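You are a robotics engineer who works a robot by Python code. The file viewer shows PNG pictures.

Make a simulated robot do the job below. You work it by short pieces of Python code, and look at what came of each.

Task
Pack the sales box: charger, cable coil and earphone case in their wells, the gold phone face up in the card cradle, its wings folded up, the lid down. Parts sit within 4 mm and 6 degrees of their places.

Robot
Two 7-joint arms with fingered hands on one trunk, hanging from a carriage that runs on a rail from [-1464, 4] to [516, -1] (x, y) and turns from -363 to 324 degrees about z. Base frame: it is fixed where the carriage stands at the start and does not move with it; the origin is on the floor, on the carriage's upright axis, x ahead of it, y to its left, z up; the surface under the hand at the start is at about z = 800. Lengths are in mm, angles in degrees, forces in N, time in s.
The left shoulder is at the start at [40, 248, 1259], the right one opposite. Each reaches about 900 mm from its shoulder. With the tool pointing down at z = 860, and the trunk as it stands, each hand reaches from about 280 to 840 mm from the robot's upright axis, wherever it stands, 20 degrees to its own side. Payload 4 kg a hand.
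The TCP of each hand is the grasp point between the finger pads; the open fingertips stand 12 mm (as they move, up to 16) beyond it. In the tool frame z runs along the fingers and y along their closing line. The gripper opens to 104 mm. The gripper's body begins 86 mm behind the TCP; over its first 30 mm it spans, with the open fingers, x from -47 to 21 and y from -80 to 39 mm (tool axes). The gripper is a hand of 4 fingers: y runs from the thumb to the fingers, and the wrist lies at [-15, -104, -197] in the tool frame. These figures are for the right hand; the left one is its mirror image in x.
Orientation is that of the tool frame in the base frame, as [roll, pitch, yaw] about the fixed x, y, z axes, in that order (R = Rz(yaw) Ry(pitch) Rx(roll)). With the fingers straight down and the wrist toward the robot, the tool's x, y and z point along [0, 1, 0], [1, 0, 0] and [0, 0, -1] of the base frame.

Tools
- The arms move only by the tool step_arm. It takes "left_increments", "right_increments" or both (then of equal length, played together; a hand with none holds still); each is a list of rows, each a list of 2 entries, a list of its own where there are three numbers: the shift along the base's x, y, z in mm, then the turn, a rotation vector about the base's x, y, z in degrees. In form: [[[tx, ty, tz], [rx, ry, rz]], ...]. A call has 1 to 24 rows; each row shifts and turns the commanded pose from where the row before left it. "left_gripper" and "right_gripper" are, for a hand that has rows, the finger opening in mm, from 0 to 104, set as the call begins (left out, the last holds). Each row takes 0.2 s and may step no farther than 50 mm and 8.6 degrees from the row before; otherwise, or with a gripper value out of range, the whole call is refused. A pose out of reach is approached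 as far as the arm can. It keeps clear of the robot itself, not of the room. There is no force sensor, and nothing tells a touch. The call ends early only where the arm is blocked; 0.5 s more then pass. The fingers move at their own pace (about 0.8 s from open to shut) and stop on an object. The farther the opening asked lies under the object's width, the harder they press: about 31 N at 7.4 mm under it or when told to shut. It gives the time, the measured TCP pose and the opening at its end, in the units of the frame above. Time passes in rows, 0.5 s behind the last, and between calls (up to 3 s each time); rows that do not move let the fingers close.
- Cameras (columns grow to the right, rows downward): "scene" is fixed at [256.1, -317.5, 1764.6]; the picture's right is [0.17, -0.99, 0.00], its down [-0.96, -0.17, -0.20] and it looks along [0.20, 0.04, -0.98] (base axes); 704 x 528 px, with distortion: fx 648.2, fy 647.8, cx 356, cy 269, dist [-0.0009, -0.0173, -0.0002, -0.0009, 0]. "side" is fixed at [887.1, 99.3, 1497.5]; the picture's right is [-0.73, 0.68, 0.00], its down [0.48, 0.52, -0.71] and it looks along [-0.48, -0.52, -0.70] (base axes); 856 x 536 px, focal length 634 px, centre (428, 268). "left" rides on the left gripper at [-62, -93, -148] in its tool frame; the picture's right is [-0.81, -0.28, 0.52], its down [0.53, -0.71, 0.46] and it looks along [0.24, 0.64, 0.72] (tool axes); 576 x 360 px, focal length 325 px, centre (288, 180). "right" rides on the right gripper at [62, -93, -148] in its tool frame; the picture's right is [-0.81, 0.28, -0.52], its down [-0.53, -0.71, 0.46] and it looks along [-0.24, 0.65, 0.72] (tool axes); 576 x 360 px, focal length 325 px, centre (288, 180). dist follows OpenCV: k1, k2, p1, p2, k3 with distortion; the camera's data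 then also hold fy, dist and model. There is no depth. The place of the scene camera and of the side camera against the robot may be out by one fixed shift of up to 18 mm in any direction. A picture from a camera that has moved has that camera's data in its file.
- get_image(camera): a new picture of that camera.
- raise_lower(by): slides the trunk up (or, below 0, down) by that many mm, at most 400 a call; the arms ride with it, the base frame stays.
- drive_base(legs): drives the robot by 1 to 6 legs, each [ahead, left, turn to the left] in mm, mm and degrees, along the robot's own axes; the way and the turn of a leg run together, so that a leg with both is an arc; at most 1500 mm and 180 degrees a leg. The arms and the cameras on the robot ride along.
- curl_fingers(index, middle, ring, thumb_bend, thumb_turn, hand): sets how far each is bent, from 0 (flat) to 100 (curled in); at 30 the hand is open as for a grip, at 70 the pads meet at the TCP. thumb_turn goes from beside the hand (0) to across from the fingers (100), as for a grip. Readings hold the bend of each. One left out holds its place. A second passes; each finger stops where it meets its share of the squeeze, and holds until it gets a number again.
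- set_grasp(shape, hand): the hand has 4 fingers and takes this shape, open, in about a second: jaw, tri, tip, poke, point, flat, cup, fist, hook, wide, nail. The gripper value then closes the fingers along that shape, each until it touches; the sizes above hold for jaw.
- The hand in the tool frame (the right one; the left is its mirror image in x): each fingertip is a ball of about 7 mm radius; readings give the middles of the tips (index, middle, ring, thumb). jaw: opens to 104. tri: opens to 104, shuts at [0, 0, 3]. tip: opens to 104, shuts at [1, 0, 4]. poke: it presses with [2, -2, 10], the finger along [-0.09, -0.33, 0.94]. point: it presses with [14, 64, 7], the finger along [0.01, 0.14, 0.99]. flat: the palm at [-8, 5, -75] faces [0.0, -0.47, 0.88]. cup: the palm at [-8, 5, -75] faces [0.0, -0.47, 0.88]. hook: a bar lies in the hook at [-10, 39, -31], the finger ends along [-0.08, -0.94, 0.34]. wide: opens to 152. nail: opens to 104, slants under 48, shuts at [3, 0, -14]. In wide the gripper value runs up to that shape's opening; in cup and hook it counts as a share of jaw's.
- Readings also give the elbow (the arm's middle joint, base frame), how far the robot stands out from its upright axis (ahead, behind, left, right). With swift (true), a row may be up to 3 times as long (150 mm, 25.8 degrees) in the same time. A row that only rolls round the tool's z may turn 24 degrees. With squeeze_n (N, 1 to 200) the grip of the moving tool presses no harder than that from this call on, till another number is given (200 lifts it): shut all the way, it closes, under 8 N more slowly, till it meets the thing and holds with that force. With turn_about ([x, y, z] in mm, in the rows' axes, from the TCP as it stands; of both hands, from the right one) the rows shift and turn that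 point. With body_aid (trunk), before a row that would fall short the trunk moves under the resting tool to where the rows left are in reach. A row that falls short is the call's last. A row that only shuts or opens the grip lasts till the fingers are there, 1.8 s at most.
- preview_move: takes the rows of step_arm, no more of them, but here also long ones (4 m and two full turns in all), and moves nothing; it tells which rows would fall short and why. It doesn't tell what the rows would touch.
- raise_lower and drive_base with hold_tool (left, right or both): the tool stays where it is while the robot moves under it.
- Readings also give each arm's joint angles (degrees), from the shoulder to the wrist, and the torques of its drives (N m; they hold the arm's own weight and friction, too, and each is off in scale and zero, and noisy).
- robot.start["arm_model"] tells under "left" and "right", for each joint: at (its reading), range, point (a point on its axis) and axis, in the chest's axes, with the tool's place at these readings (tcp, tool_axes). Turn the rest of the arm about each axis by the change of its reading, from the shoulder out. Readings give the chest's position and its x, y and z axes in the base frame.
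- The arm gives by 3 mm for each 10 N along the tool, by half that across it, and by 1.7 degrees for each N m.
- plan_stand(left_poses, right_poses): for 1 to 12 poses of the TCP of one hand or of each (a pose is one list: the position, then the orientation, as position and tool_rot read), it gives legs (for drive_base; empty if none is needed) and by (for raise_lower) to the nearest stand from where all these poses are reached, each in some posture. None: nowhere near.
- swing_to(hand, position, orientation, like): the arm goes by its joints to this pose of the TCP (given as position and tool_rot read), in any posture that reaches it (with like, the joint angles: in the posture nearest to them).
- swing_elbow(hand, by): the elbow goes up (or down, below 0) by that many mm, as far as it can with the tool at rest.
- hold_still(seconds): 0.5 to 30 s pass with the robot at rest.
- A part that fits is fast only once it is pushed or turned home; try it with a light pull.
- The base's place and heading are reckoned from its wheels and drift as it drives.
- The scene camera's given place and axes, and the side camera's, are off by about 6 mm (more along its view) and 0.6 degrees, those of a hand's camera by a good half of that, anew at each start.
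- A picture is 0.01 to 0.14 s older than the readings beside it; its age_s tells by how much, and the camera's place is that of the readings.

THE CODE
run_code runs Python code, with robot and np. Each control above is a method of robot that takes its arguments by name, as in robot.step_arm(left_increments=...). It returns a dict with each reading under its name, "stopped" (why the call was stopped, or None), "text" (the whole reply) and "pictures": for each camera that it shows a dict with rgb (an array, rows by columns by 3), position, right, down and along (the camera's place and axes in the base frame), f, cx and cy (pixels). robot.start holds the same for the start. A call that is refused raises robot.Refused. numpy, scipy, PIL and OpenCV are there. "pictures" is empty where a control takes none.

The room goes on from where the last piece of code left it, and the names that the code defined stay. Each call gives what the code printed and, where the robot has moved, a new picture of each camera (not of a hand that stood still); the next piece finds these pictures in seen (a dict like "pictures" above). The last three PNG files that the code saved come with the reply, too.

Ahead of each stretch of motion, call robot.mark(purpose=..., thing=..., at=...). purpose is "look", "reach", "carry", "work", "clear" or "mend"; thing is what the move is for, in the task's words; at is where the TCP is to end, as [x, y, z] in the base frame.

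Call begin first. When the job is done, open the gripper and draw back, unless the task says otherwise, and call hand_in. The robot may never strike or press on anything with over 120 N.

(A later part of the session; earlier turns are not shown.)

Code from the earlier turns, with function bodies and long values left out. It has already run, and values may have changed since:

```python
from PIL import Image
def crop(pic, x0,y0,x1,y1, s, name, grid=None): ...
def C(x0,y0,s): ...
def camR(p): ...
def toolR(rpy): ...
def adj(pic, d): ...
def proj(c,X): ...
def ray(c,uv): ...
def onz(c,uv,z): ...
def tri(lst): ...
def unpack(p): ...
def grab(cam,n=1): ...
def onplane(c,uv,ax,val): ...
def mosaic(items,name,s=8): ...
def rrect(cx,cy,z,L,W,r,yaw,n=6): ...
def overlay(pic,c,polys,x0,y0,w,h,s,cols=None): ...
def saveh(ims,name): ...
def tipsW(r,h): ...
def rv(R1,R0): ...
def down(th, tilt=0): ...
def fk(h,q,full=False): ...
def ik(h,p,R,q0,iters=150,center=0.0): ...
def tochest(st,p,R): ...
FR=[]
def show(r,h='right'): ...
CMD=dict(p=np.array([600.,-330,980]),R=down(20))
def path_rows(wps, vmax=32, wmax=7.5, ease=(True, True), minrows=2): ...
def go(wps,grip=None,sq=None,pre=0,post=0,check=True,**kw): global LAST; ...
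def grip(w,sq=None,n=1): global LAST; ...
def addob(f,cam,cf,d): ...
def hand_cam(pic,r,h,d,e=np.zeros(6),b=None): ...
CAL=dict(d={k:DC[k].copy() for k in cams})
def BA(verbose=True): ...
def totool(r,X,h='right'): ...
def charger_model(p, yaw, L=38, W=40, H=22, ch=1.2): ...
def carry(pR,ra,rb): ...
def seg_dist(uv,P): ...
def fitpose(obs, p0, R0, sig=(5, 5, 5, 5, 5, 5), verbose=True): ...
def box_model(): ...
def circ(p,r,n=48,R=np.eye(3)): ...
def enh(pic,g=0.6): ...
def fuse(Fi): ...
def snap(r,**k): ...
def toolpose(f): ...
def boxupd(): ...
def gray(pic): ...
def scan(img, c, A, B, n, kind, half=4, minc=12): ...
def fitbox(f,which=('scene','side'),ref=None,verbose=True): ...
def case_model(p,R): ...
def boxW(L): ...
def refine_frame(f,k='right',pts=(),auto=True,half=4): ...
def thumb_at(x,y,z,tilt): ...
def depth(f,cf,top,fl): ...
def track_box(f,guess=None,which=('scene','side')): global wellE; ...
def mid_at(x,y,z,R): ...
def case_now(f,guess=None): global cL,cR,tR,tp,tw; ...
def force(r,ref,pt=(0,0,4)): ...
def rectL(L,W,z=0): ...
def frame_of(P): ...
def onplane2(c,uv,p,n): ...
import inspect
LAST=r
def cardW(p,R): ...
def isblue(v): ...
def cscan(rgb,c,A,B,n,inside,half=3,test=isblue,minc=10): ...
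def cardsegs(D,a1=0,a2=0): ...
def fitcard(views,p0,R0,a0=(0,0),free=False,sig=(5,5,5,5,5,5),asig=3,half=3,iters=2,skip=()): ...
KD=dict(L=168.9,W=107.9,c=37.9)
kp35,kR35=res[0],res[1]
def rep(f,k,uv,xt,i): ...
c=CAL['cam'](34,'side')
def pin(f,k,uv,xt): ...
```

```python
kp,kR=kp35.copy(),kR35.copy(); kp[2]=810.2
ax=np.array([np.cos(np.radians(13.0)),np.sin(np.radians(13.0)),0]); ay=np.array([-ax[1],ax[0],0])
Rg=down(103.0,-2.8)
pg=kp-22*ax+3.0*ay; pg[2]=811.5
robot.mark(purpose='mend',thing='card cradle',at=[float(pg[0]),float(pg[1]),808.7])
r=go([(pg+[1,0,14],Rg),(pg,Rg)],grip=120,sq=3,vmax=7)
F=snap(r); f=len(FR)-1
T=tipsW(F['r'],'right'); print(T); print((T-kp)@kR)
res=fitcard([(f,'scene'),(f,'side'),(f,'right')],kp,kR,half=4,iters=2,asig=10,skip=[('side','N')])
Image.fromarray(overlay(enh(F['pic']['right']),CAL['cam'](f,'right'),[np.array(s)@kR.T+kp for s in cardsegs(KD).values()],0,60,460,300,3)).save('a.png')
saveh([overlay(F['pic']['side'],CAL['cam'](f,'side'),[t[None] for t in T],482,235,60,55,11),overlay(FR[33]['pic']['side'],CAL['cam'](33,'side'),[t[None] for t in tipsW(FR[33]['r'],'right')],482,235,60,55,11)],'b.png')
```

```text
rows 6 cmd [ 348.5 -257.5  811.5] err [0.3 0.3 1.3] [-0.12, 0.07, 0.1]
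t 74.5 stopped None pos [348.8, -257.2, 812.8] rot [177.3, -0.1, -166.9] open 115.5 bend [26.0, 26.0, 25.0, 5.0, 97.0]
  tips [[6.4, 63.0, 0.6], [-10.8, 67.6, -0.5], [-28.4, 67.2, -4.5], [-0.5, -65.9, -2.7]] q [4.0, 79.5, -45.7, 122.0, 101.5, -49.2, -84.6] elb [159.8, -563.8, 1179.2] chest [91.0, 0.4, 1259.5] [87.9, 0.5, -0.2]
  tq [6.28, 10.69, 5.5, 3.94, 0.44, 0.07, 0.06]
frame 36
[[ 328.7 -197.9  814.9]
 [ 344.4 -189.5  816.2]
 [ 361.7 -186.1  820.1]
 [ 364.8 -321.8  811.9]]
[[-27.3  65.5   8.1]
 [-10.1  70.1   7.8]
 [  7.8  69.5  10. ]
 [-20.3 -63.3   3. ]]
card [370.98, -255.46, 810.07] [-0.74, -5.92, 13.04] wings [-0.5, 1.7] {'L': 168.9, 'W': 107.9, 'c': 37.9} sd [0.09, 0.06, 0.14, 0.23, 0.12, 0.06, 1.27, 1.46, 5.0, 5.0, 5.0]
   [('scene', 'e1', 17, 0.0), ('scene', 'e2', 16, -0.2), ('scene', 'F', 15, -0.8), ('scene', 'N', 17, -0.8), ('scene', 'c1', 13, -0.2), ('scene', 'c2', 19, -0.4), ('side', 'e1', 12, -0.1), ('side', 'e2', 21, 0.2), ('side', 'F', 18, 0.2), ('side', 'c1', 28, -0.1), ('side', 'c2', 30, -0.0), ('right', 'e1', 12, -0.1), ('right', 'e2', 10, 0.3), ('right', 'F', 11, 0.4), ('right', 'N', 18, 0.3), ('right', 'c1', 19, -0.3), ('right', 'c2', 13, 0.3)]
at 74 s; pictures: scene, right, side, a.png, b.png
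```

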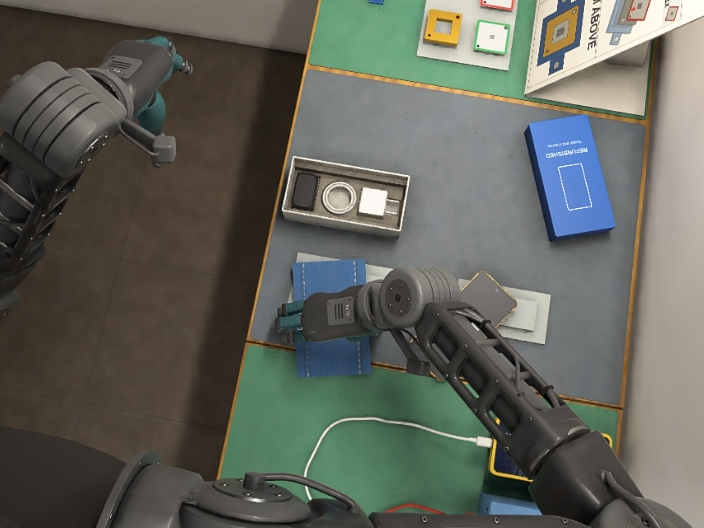

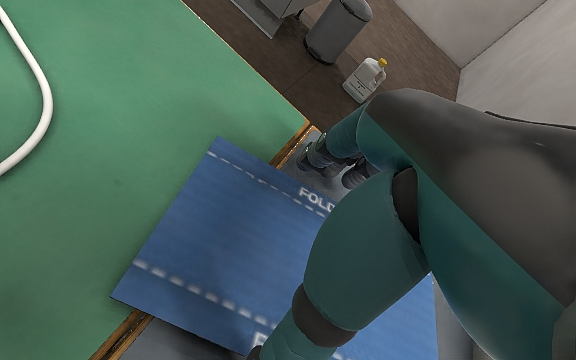

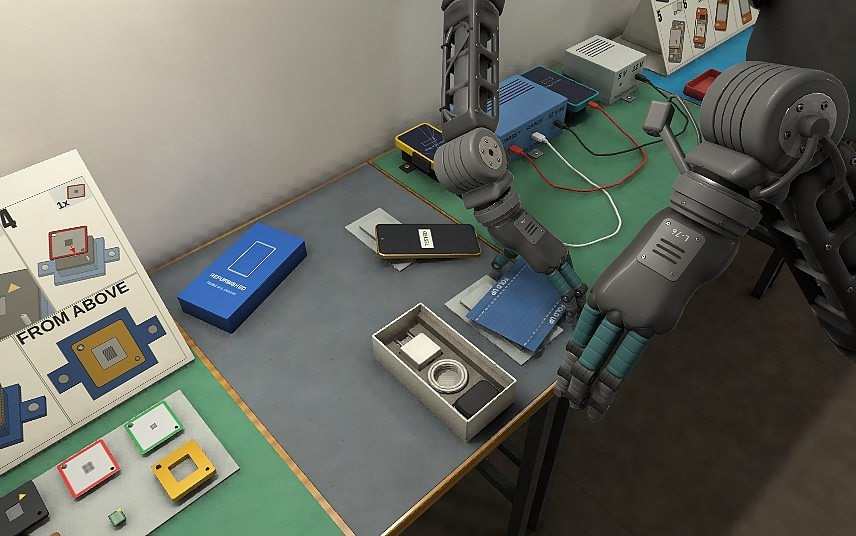

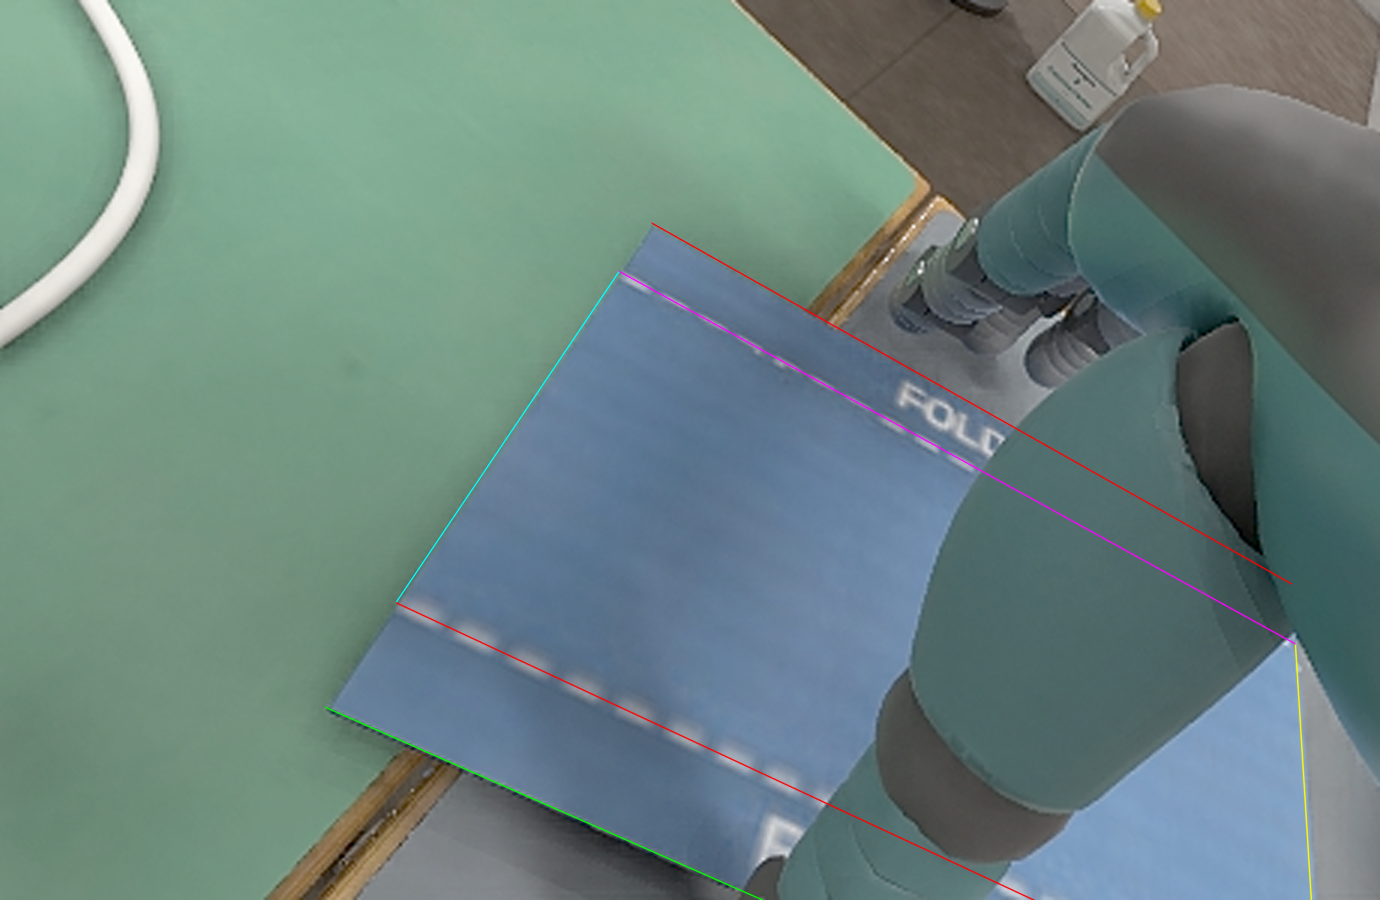

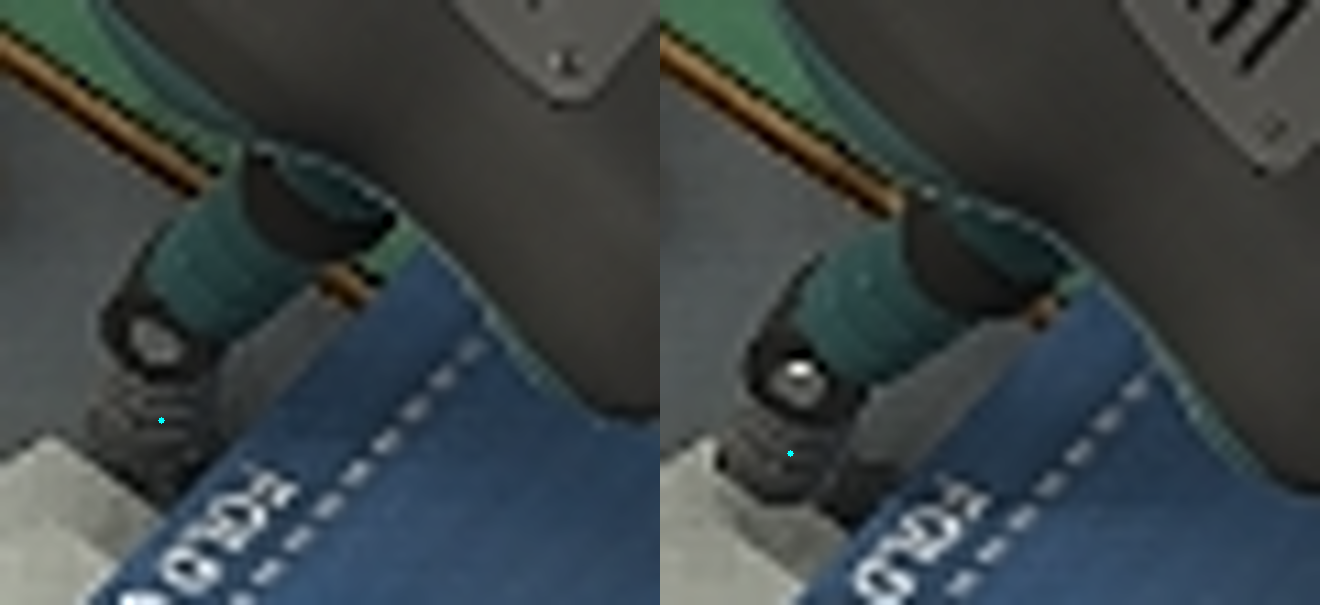

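```python
rep(36,'side',C(482,235,11)(153,342),-9,3)
ref=LAST['right_joint torques']
Rg=down(103.0,-3.2)
pg=CMD['p']-1.8*ax+0.6*ay; pg[2]=808.2
r=go([(pg,Rg)],minrows=2)
print(tipsW(r,'right'),force(r,ref,(0,-66,4)))
r=robot.curl_fingers(index=38,middle=38,ring=38,hand='right'); LAST=r; show(r)
F=snap(r); f=len(FR)-1
res=fitcard([(f,'scene'),(f,'side'),(f,'right')],kp,kR,half=5,iters=3,asig=10,skip=[('side','N')])
T=tipsW(F['r'],'right'); print(T); print((T-res[0])@res[1])
Image.fromarray(overlay(enh(F['pic']['right']),CAL['cam'](f,'right'),[np.array(s)@kR.T+kp for s in cardsegs(KD).values()],0,60,460,300,3)).save('a.png')
Image.fromarray(overlay(F['pic']['side'],CAL['cam'](f,'side'),[t[None] for t in T],440,235,170,130,7)).save('b.png')
```

```text
36 side 3 pin [ -9.  -63.1 -25.6] tip [ -0.5 -65.9  -2.7] len 23.1 outward slant 7.0
rows 2 cmd [ 346.6 -257.3  808.2] err [ 0.5 -0.5  1.3] [0.1, 0.02, 0.3]
t 75.4 stopped None pos [347.1, -257.8, 809.5] rot [176.7, 0.0, -166.7] open 115.5 bend [26.0, 26.0, 25.0, 5.0, 97.0]
  tips [[6.4, 63.0, 0.6], [-10.8, 67.6, -0.5], [-28.4, 67.2, -4.5], [-0.5, -65.9, -2.7]] q [3.5, 79.5, -45.9, 121.6, 102.2, -48.8, -85.8] elb [156.9, -561.2, 1176.7] chest [91.0, 0.4, 1259.5] [87.9, 0.5, -0.2]
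  tq [6.53, 11.55, 5.53, 4.24, 0.52, 0.03, 0.05]
[[ 326.4 -198.   812.5]
 [ 342.1 -189.7  813.9]
 [ 359.4 -186.2  817.9]
 [ 362.8 -321.9  808.4]] (array([ 0.1,  0.1, -1.2]), array([0.2, 0.4, 0.8]))
t 76.7 stopped None pos [347.2, -257.8, 809.6] rot [176.8, 0.0, -166.7] open 113.4 bend [29.0, 32.0, 32.0, 5.0, 97.0]
  tips [[6.2, 60.6, 1.6], [-10.2, 57.5, 1.9], [-28.0, 57.2, -0.3], [0.2, -67.7, -2.8]] q [3.5, 79.5, -45.8, 121.6, 102.2, -48.8, -85.8] elb [156.9, -561.2, 1176.7] chest [91.0, 0.3, 1259.5] [87.9, 0.5, -0.2]
  tq [6.33, 10.93, 5.53, 4.12, 0.49, 0.03, 0.03]
frame 37
card [370.69, -255.55, 810.05] [-0.85, -5.74, 13.03] wings [-0.1, 1.4] {'L': 168.9, 'W': 107.9, 'c': 37.9} sd [0.08, 0.06, 0.15, 0.23, 0.12, 0.06, 1.22, 1.49, 5.0, 5.0, 5.0]
   [('scene', 'e1', 17, 0.0), ('scene', 'e2', 16, -0.2), ('scene', 'F', 15, -0.4), ('scene', 'N', 17, -0.4), ('scene', 'c1', 14, -0.3), ('scene', 'c2', 20, -0.4), ('side', 'e1', 11, -0.0), ('side', 'e2', 17, 0.2), ('side', 'F', 18, 0.3), ('side', 'c1', 27, -0.2), ('side', 'c2', 35, -0.0), ('right', 'e1', 13, 0.0), ('right', 'e2', 9, 0.2), ('right', 'F', 11, 0.7), ('right', 'N', 18, 0.0), ('right', 'c1', 19, -0.4), ('right', 'c2', 12, 0.3)]
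[[ 326.8 -200.3  811.1]
 [ 343.4 -199.5  810.6]
 [ 360.8 -195.9  812.8]
 [ 362.  -323.8  808.3]]
[[-30.1  63.7   5.1]
 [-13.8  60.7   2.9]
 [  4.1  60.3   3.3]
 [-23.9 -64.6  -0.3]]
at 77 s; pictures: scene, right, side, a.png, b.png
```

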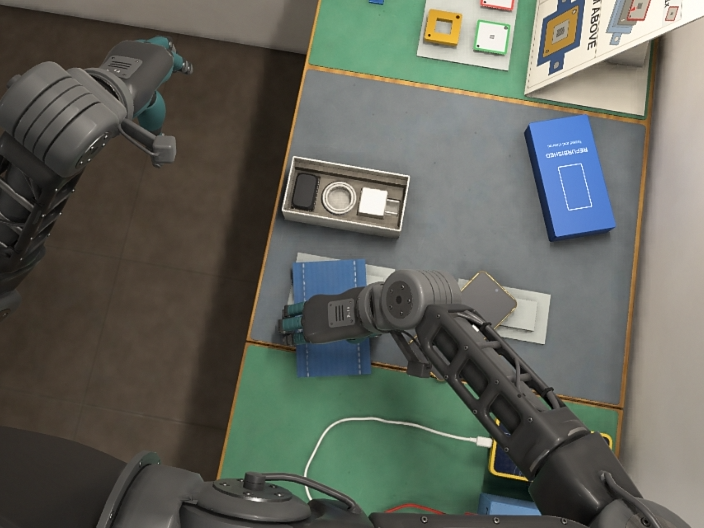

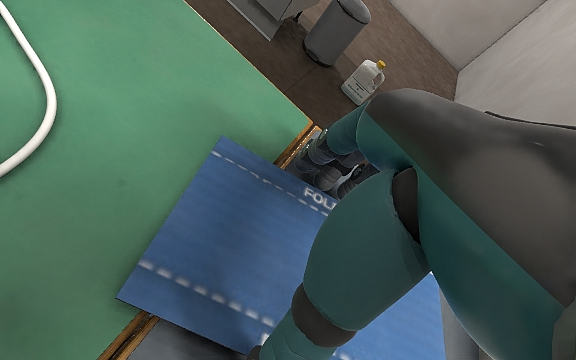

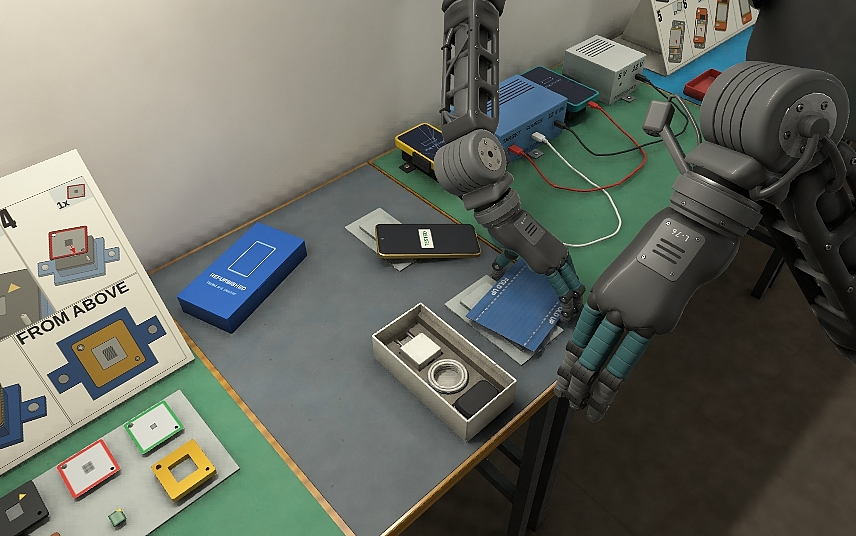

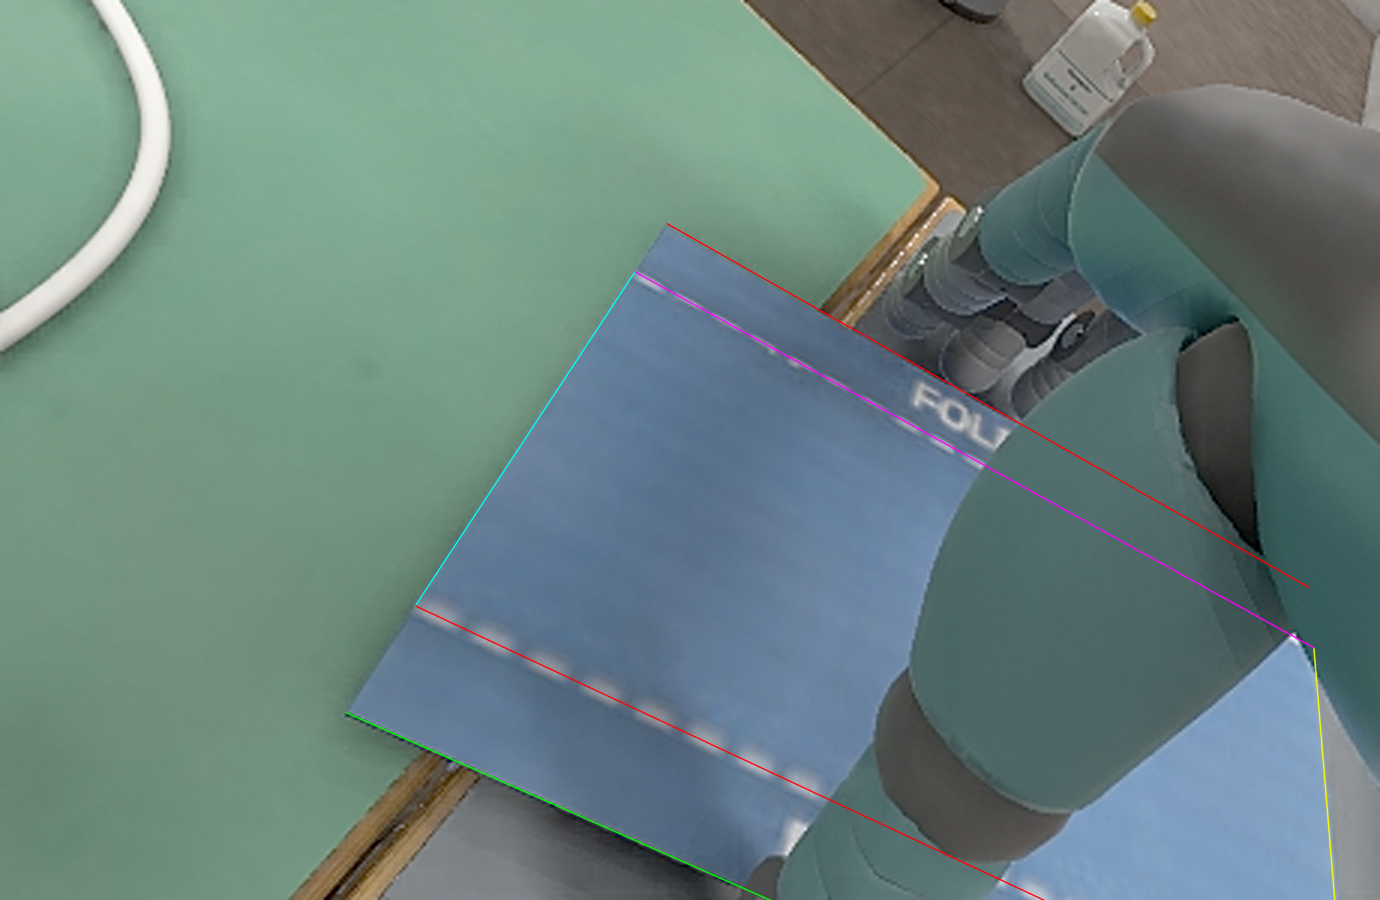

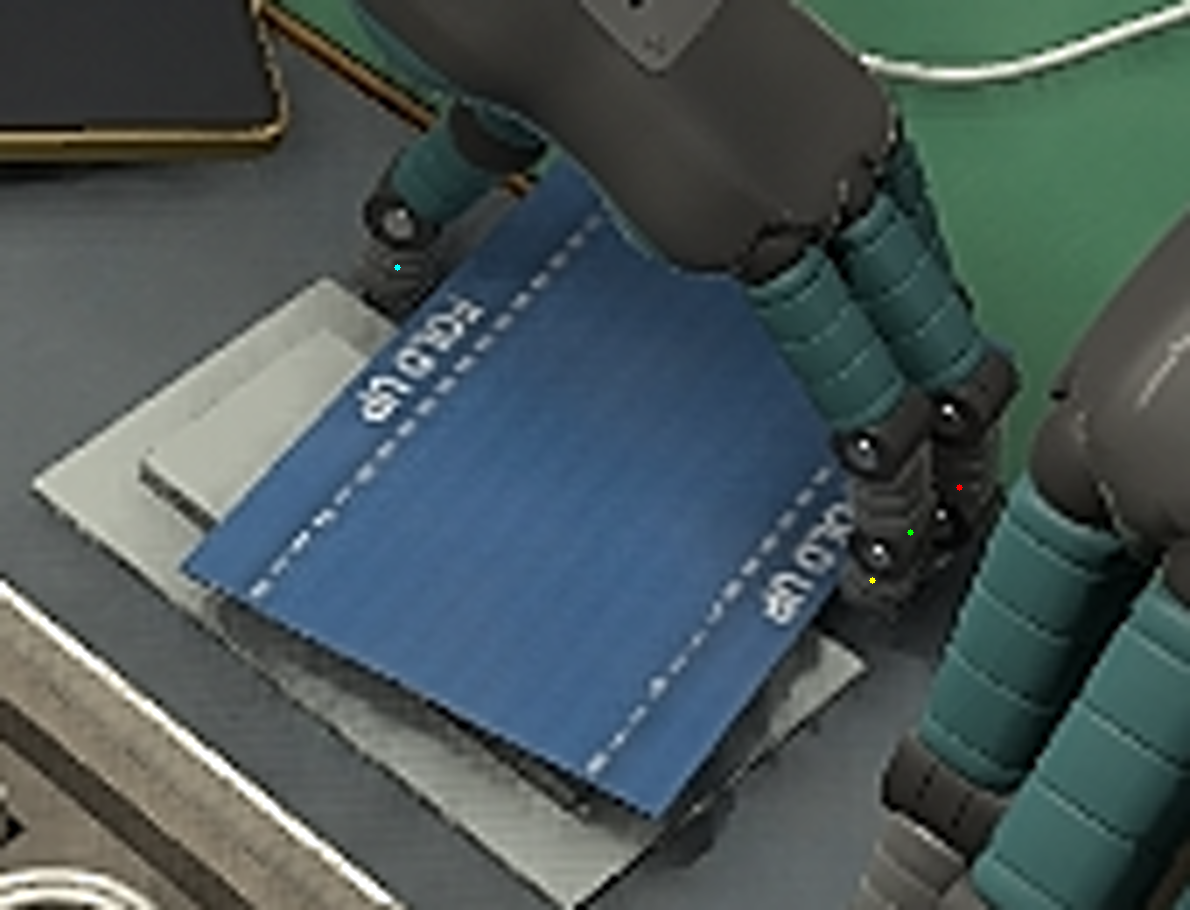

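```python
print(LAST['text'])
g=robot.get_image(camera='right'); print(g['text'])
saveh([overlay(enh(g['pictures']['right']),CAL['cam'](37,'right'),[],280,110,100,100,7),overlay(enh(FR[37]['pic']['right']),CAL['cam'](37,'right'),[t[None] for t in tipsW(FR[37]['r'],'right')],280,110,100,100,7)],'a.png')
```

```text
time_s: 76.7
left_position: [548.2, -38.9, 1048.7]
left_tool_rot: [179.9, 0.0, 90.0]
left_opening: 103.8
left_shape: jaw
left_bend: [30.0, 30.0, 30.0, 30.0, 97.0]
left_fingertips: [[-6.1, 58.2, 3.1], [11.7, 58.8, 4.1], [28.1, 59.5, 0.4], [-0.8, -59.1, 2.1]]
left_joint angles: [28.2, -9.5, -41.8, 115.1, -14.2, -114.2, 35.2]
left_joint torques: [11.52, -5.13, 1.05, 6.16, -0.5, 0.39, -0.02]
left_elbow: [299.9, 173.4, 991.3]
right_position: [347.2, -257.8, 809.6]
right_tool_rot: [176.8, 0.0, -166.7]
right_opening: 113.4
right_shape: fingers
right_bend: [29.0, 32.0, 32.0, 5.0, 97.0]
right_fingertips: [[6.2, 60.6, 1.6], [-10.2, 57.5, 1.9], [-28.0, 57.2, -0.3], [0.2, -67.7, -2.8]]
right_joint angles: [3.5, 79.5, -45.8, 121.6, 102.2, -48.8, -85.8]
right_joint torques: [6.33, 10.93, 5.53, 4.12, 0.49, 0.03, 0.03]
right_elbow: [156.9, -561.2, 1176.7]
trunk travel left (down, up): [-381.0, 382.0]
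robot x, y, heading: [87.9, 0.5, -0.2]
stands out: [534.0, 94.0, 313.0, 638.0]
chest position: [91.0, 0.3, 1259.5]
chest axes: [[1.0, 0.0001, 0.0], [-0.0001, 1.0, 0.0], [0.0, 0.0, 1.0]]
taken
at 77 s; pictures: a.png
```

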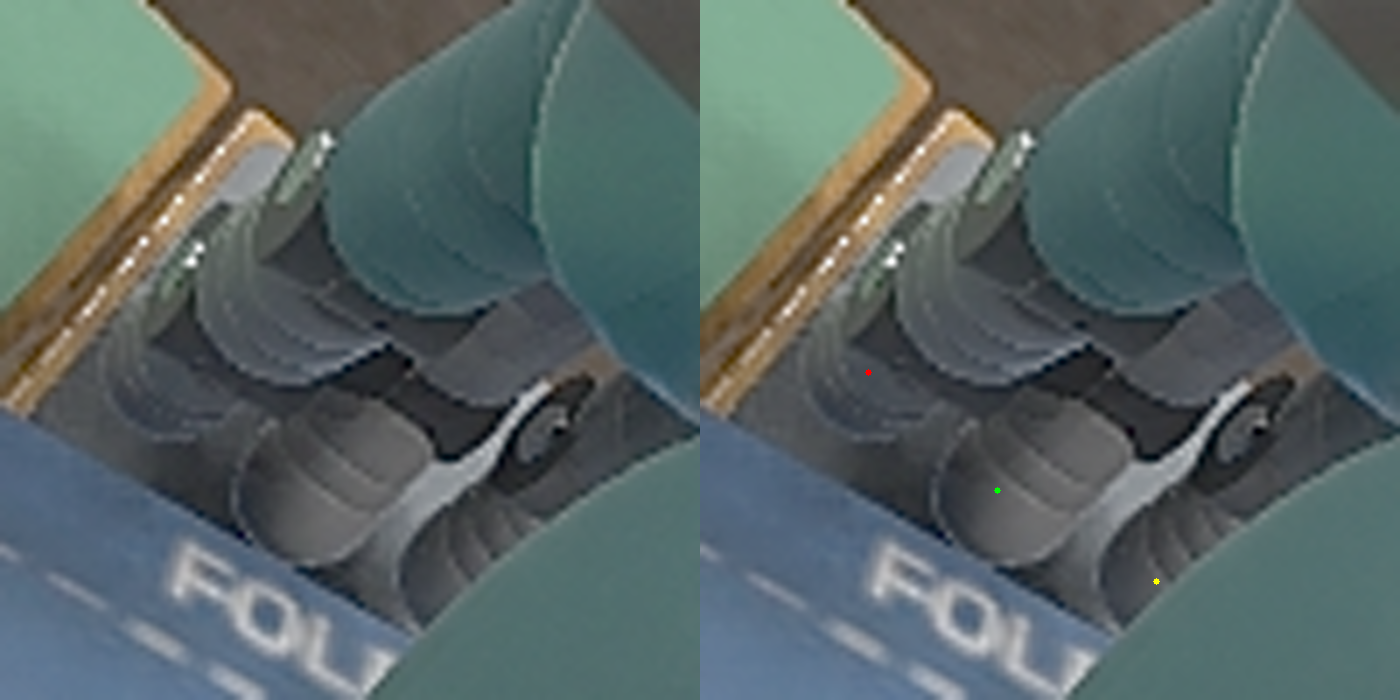

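```python
r=robot.hold_still(seconds=0.5); LAST=r; show(r)
```

```text
t 77.2 stopped None pos [347.2, -257.8, 809.7] rot [176.7, 0.0, -166.7] open 112.7 bend [30.0, 34.0, 34.0, 3.0, 97.0]
  tips [[6.3, 59.9, 2.0], [-11.0, 54.1, 2.5], [-28.8, 53.5, 0.4], [0.2, -67.7, -2.8]] q [3.5, 79.5, -45.8, 121.6, 102.2, -48.8, -85.8] elb [156.9, -561.2, 1176.7] chest [91.0, 0.4, 1259.5] [87.9, 0.5, -0.2]
  tq [6.37, 11.02, 5.65, 4.04, 0.49, 0.01, 0.04]
at 77 s; pictures: scene, side
```

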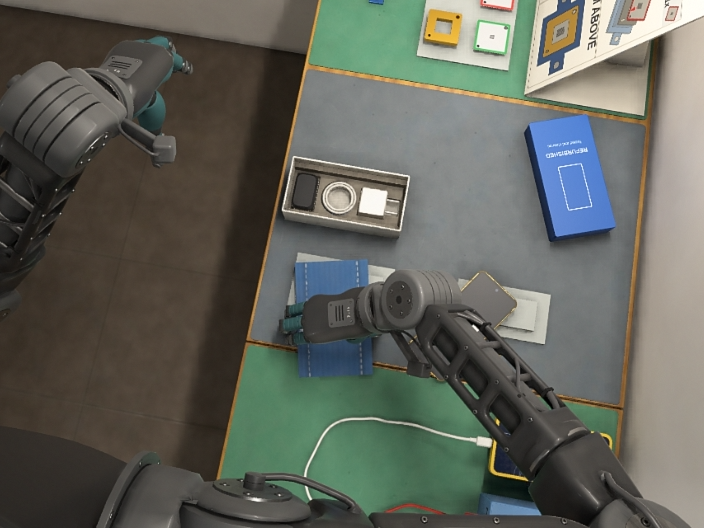

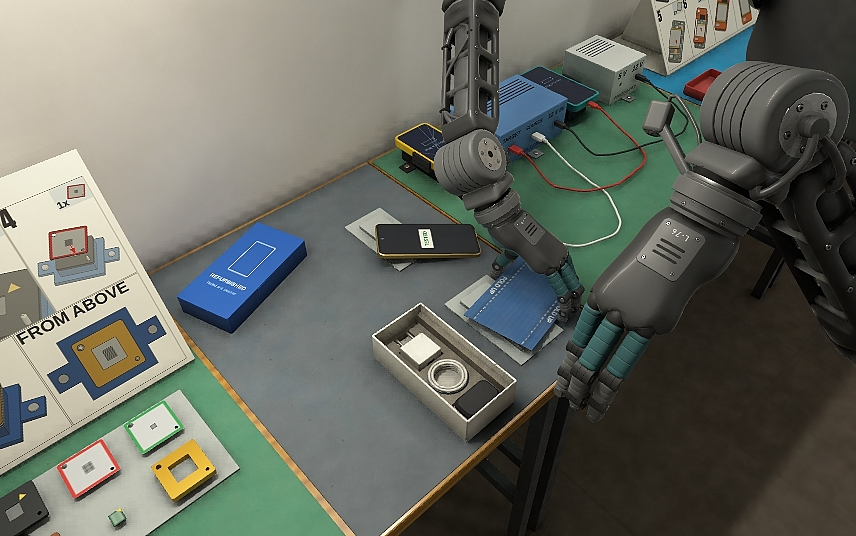

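```python
F=snap(LAST); f=len(FR)-1
res=fitcard([(f,'scene'),(f,'side'),(f,'right')],kp-3*ay,kR,half=5,iters=3,asig=10,skip=[('side','N')])
T=tipsW(F['r'],'right'); print(T); print((T-res[0])@res[1])
Image.fromarray(overlay(enh(F['pic']['right']),CAL['cam'](f,'right'),[t[None] for t in T],280,110,100,100,7)).save('a.png')
Image.fromarray(overlay(enh(F['pic']['side']),CAL['cam'](f,'side'),[t[None] for t in T],470,235,130,100,9)).save('b.png')
```

```text
frame 38
card [370.95, -258.64, 810.16] [-0.76, -5.77, 12.6] wings [0.1, 1.9] {'L': 168.9, 'W': 107.9, 'c': 37.9} sd [0.08, 0.06, 0.15, 0.23, 0.12, 0.06, 1.23, 1.52, 5.0, 5.0, 5.0]
   [('scene', 'e1', 19, -0.2), ('scene', 'e2', 16, -0.1), ('scene', 'F', 15, -0.4), ('scene', 'N', 17, -0.4), ('scene', 'c1', 14, -0.2), ('scene', 'c2', 19, -0.2), ('side', 'e1', 9, -0.0), ('side', 'e2', 18, -0.0), ('side', 'F', 18, 0.3), ('side', 'c1', 28, -0.3), ('side', 'c2', 35, -0.0), ('right', 'e1', 13, 0.0), ('right', 'e2', 8, 0.1), ('right', 'F', 10, 0.5), ('right', 'N', 18, 0.0), ('right', 'c1', 19, 0.0), ('right', 'c2', 12, 0.3)]
[[ 326.8 -200.9  810.9]
 [ 344.9 -202.5  810. ]
 [ 362.4 -199.2  812. ]
 [ 362.  -323.8  808.4]]
[[-30.3  65.9   4.6]
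 [-13.1  60.4   2. ]
 [  4.8  59.9   2.2]
 [-23.  -61.6  -0.3]]
at 77 s; pictures: a.png, b.png
```

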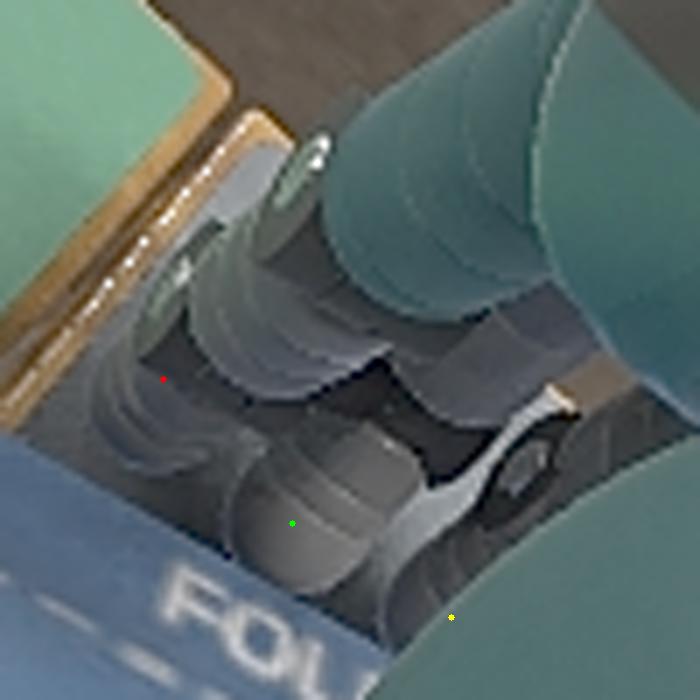

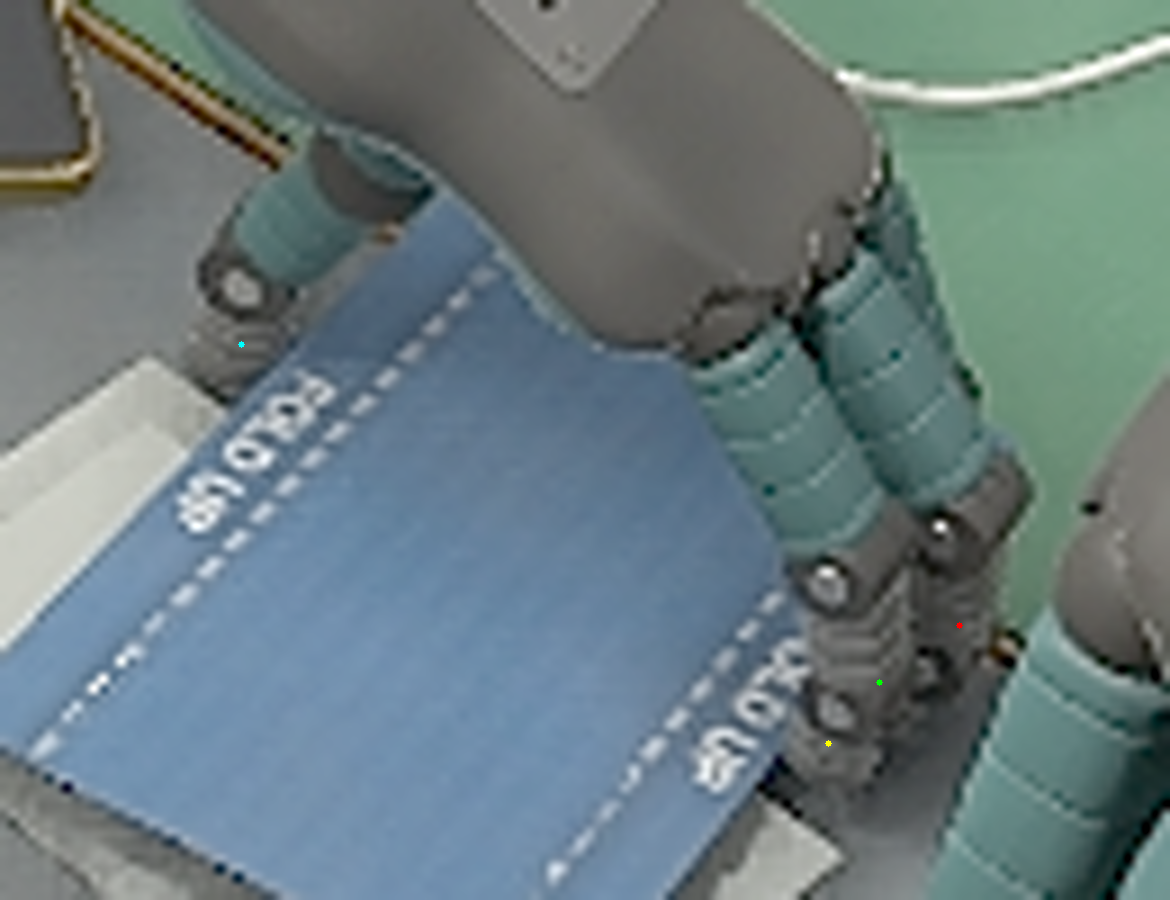

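```python
ref=LAST['right_joint torques']
th=np.array([0.2,-67.7,-2.8]); Xt=CMD['p']+CMD['R']@th
Rg=down(103.0,-2.0); pg=Xt-Rg@th+[0,0,-0.4]
r=go([(pg,Rg)],minrows=2,post=3)
print(force(r,ref,(-10,54,8)))
F=snap(r); f=len(FR)-1
res=fitcard([(f,'scene'),(f,'side'),(f,'right')],res[0],res[1],half=5,iters=3,asig=10,skip=[('side','N')])
T=tipsW(F['r'],'right'); print(T); print((T-res[0])@res[1])
Image.fromarray(overlay(enh(F['pic']['right']),CAL['cam'](f,'right'),[t[None] for t in T],280,110,100,100,7)).save('a.png')
Image.fromarray(overlay(enh(F['pic']['side']),CAL['cam'](f,'side'),[t[None] for t in T],470,235,130,100,9)).save('b.png')
```

```text
rows 5 cmd [ 346.6 -257.3  806.4] err [-0.1  0.3  3.1] [0.49, 0.11, 0.2]
t 78.7 stopped None pos [346.5, -257.0, 809.5] rot [177.5, 0.0, -166.8] open 106.4 bend [35.0, 35.0, 35.0, 2.0, 97.0]
  tips [[6.1, 52.5, 4.0], [-10.4, 51.9, 3.4], [-28.5, 52.8, 1.0], [0.2, -67.7, -2.8]] q [3.8, 79.2, -46.0, 122.0, 100.7, -48.9, -84.4] elb [156.8, -564.2, 1179.1] chest [91.0, 0.1, 1259.5] [87.9, 0.5, -0.2]
  tq [5.9, 10.87, 5.13, 3.33, 0.13, 0.23, 0.02]
(array([-0.7, -1. ,  3.7]), array([0.2, 0.5, 0.7]))
frame 39
card [371.17, -259.59, 810.4] [-0.88, -5.73, 12.31] wings [-0.1, 1.8] {'L': 168.9, 'W': 107.9, 'c': 37.9} sd [0.08, 0.06, 0.15, 0.24, 0.13, 0.07, 1.28, 1.63, 5.0, 5.0, 5.0]
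   [('scene', 'e1', 19, -0.2), ('scene', 'e2', 14, 0.0), ('scene', 'F', 15, -0.4), ('scene', 'N', 17, -0.4), ('scene', 'c1', 12, 0.0), ('scene', 'c2', 19, 0.0), ('side', 'e1', 9, 0.0), ('side', 'e2', 19, -0.0), ('side', 'F', 17, 0.4), ('side', 'c1', 29, -0.2), ('side', 'c2', 35, -0.0), ('right', 'e1', 12, 0.1), ('right', 'e2', 7, -0.2), ('right', 'F', 9, 0.7), ('right', 'N', 18, -0.1), ('right', 'c1', 18, -0.4), ('right', 'c2', 10, 0.3)]
[[ 328.5 -207.3  807.1]
 [ 344.7 -204.1  807.6]
 [ 362.2 -199.2  810.1]
 [ 361.7 -323.2  808.6]]
[[-30.7  60.2   0.7]
 [-14.2  59.8  -0.4]
 [  4.   60.9   0.2]
 [-22.9 -60.1  -0.4]]
at 79 s; pictures: scene, right, side, a.png, b.png
```

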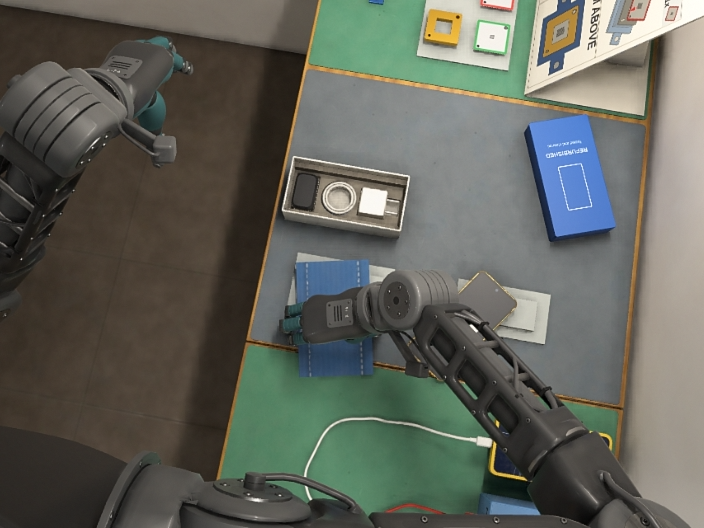

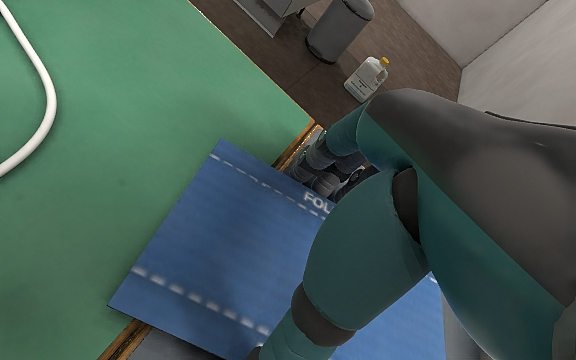

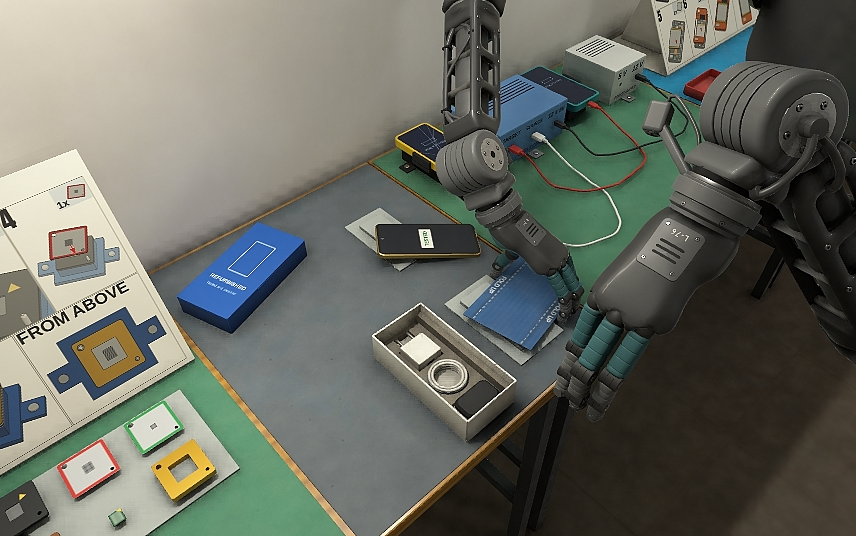

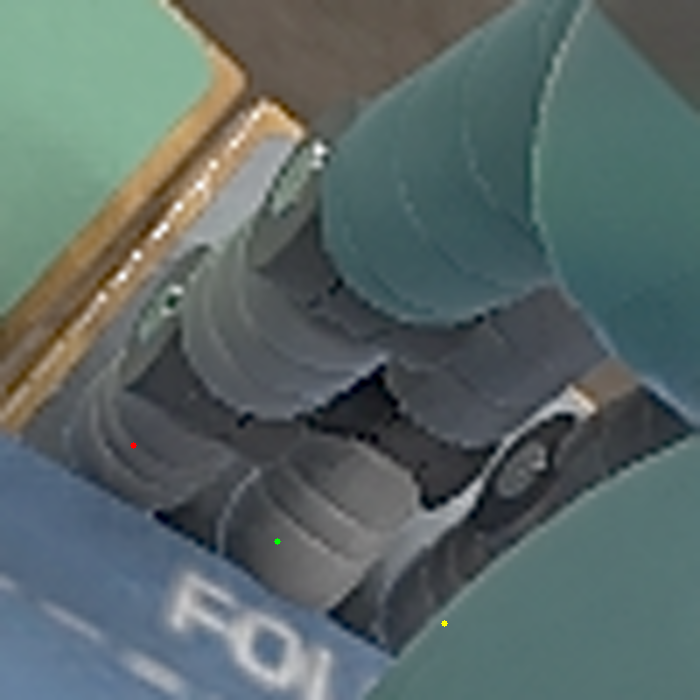

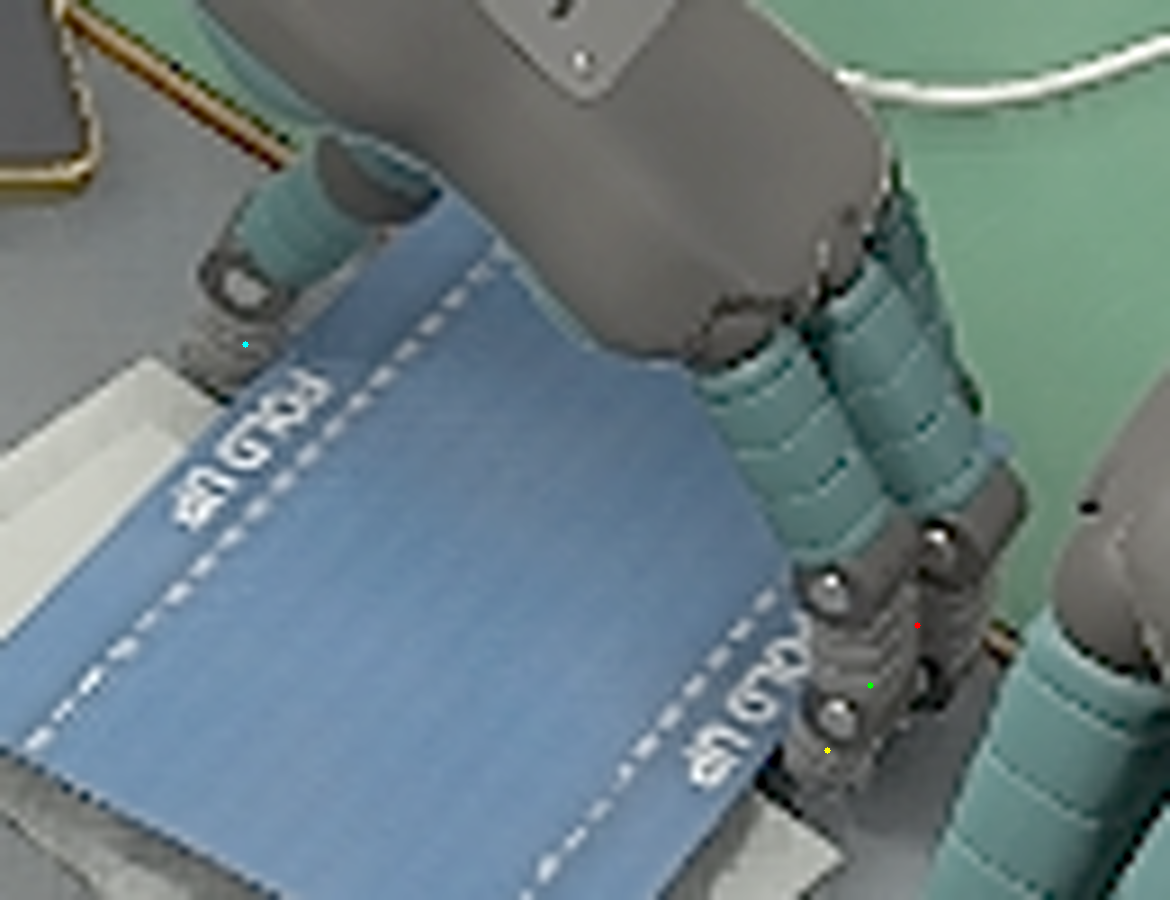

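```python
kp39,kR39=res[0],res[1]
robot.mark(purpose='carry',thing='card cradle',at=[551.5,-223.0,848.0])
r=go([(CMD['p']+[0,0,17],CMD['R'])],vmax=4)
F=snap(r); f=len(FR)-1
g=carry((kp39,kR39),FR[39]['r'],F['r']); print(g[0])
res=fitcard([(f,'scene'),(f,'side'),(f,'right')],*g,half=5,iters=3,asig=10,skip=[('side','N')])
T=tipsW(F['r'],'right'); print((T-res[0])@res[1])
Image.fromarray(overlay(enh(F['pic']['right']),CAL['cam'](f,'right'),[np.array(s)@g[1].T+g[0] for s in cardsegs(KD).values()],0,60,460,300,3)).save('a.png')
Image.fromarray(overlay(F['pic']['side'],CAL['cam'](f,'side'),[np.array(s)@g[1].T+g[0] for s in cardsegs(KD).values()],440,235,170,130,7)).save('b.png')
```

```text
rows 6 cmd [ 346.6 -257.3  823.4] err [1.3 0.3 0.8] [0.17, 0.14, 0.2]
t 80.2 stopped None pos [347.9, -257.0, 824.2] rot [177.8, -0.1, -166.8] open 104.4 bend [36.0, 35.0, 35.0, 2.0, 97.0]
  tips [[6.1, 51.4, 3.9], [-11.4, 51.6, 4.5], [-28.5, 52.8, 1.0], [0.2, -67.7, -2.8]] q [4.1, 81.4, -45.2, 124.2, 101.6, -48.9, -83.1] elb [158.4, -565.2, 1191.3] chest [91.0, 0.3, 1259.5] [87.9, 0.5, -0.2]
  tq [6.72, 11.31, 5.7, 3.84, 0.54, -0.01, 0.05]
frame 40
[ 371.8 -259.7  825.9]
card [371.43, -258.61, 810.55] [-0.45, -6.02, 11.35] wings [-0.6, 1.8] {'L': 168.9, 'W': 107.9, 'c': 37.9} sd [0.1, 0.06, 0.15, 0.24, 0.13, 0.07, 1.37, 1.55, 5.0, 5.0, 5.0]
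   [('scene', 'e1', 18, 0.3), ('scene', 'e2', 13, 0.0), ('scene', 'F', 14, -0.8), ('scene', 'N', 17, -1.0), ('scene', 'c1', 11, 0.2), ('scene', 'c2', 19, -0.2), ('side', 'e1', 12, -0.2), ('side', 'e2', 21, 0.0), ('side', 'F', 16, 0.3), ('side', 'c1', 24, -0.4), ('side', 'c2', 38, 0.0), ('right', 'e1', 12, -0.1), ('right', 'e2', 7, 0.1), ('right', 'F', 11, 0.6), ('right', 'N', 18, 0.3), ('right', 'c1', 20, -0.3), ('right', 'c2', 14, 0.3)]
[[-30.   57.2  15.6]
 [-12.7  58.1  13.1]
 [  4.7  59.7  14.8]
 [-20.1 -61.8  15.6]]
at 80 s; pictures: scene, right, side, a.png, b.png
```

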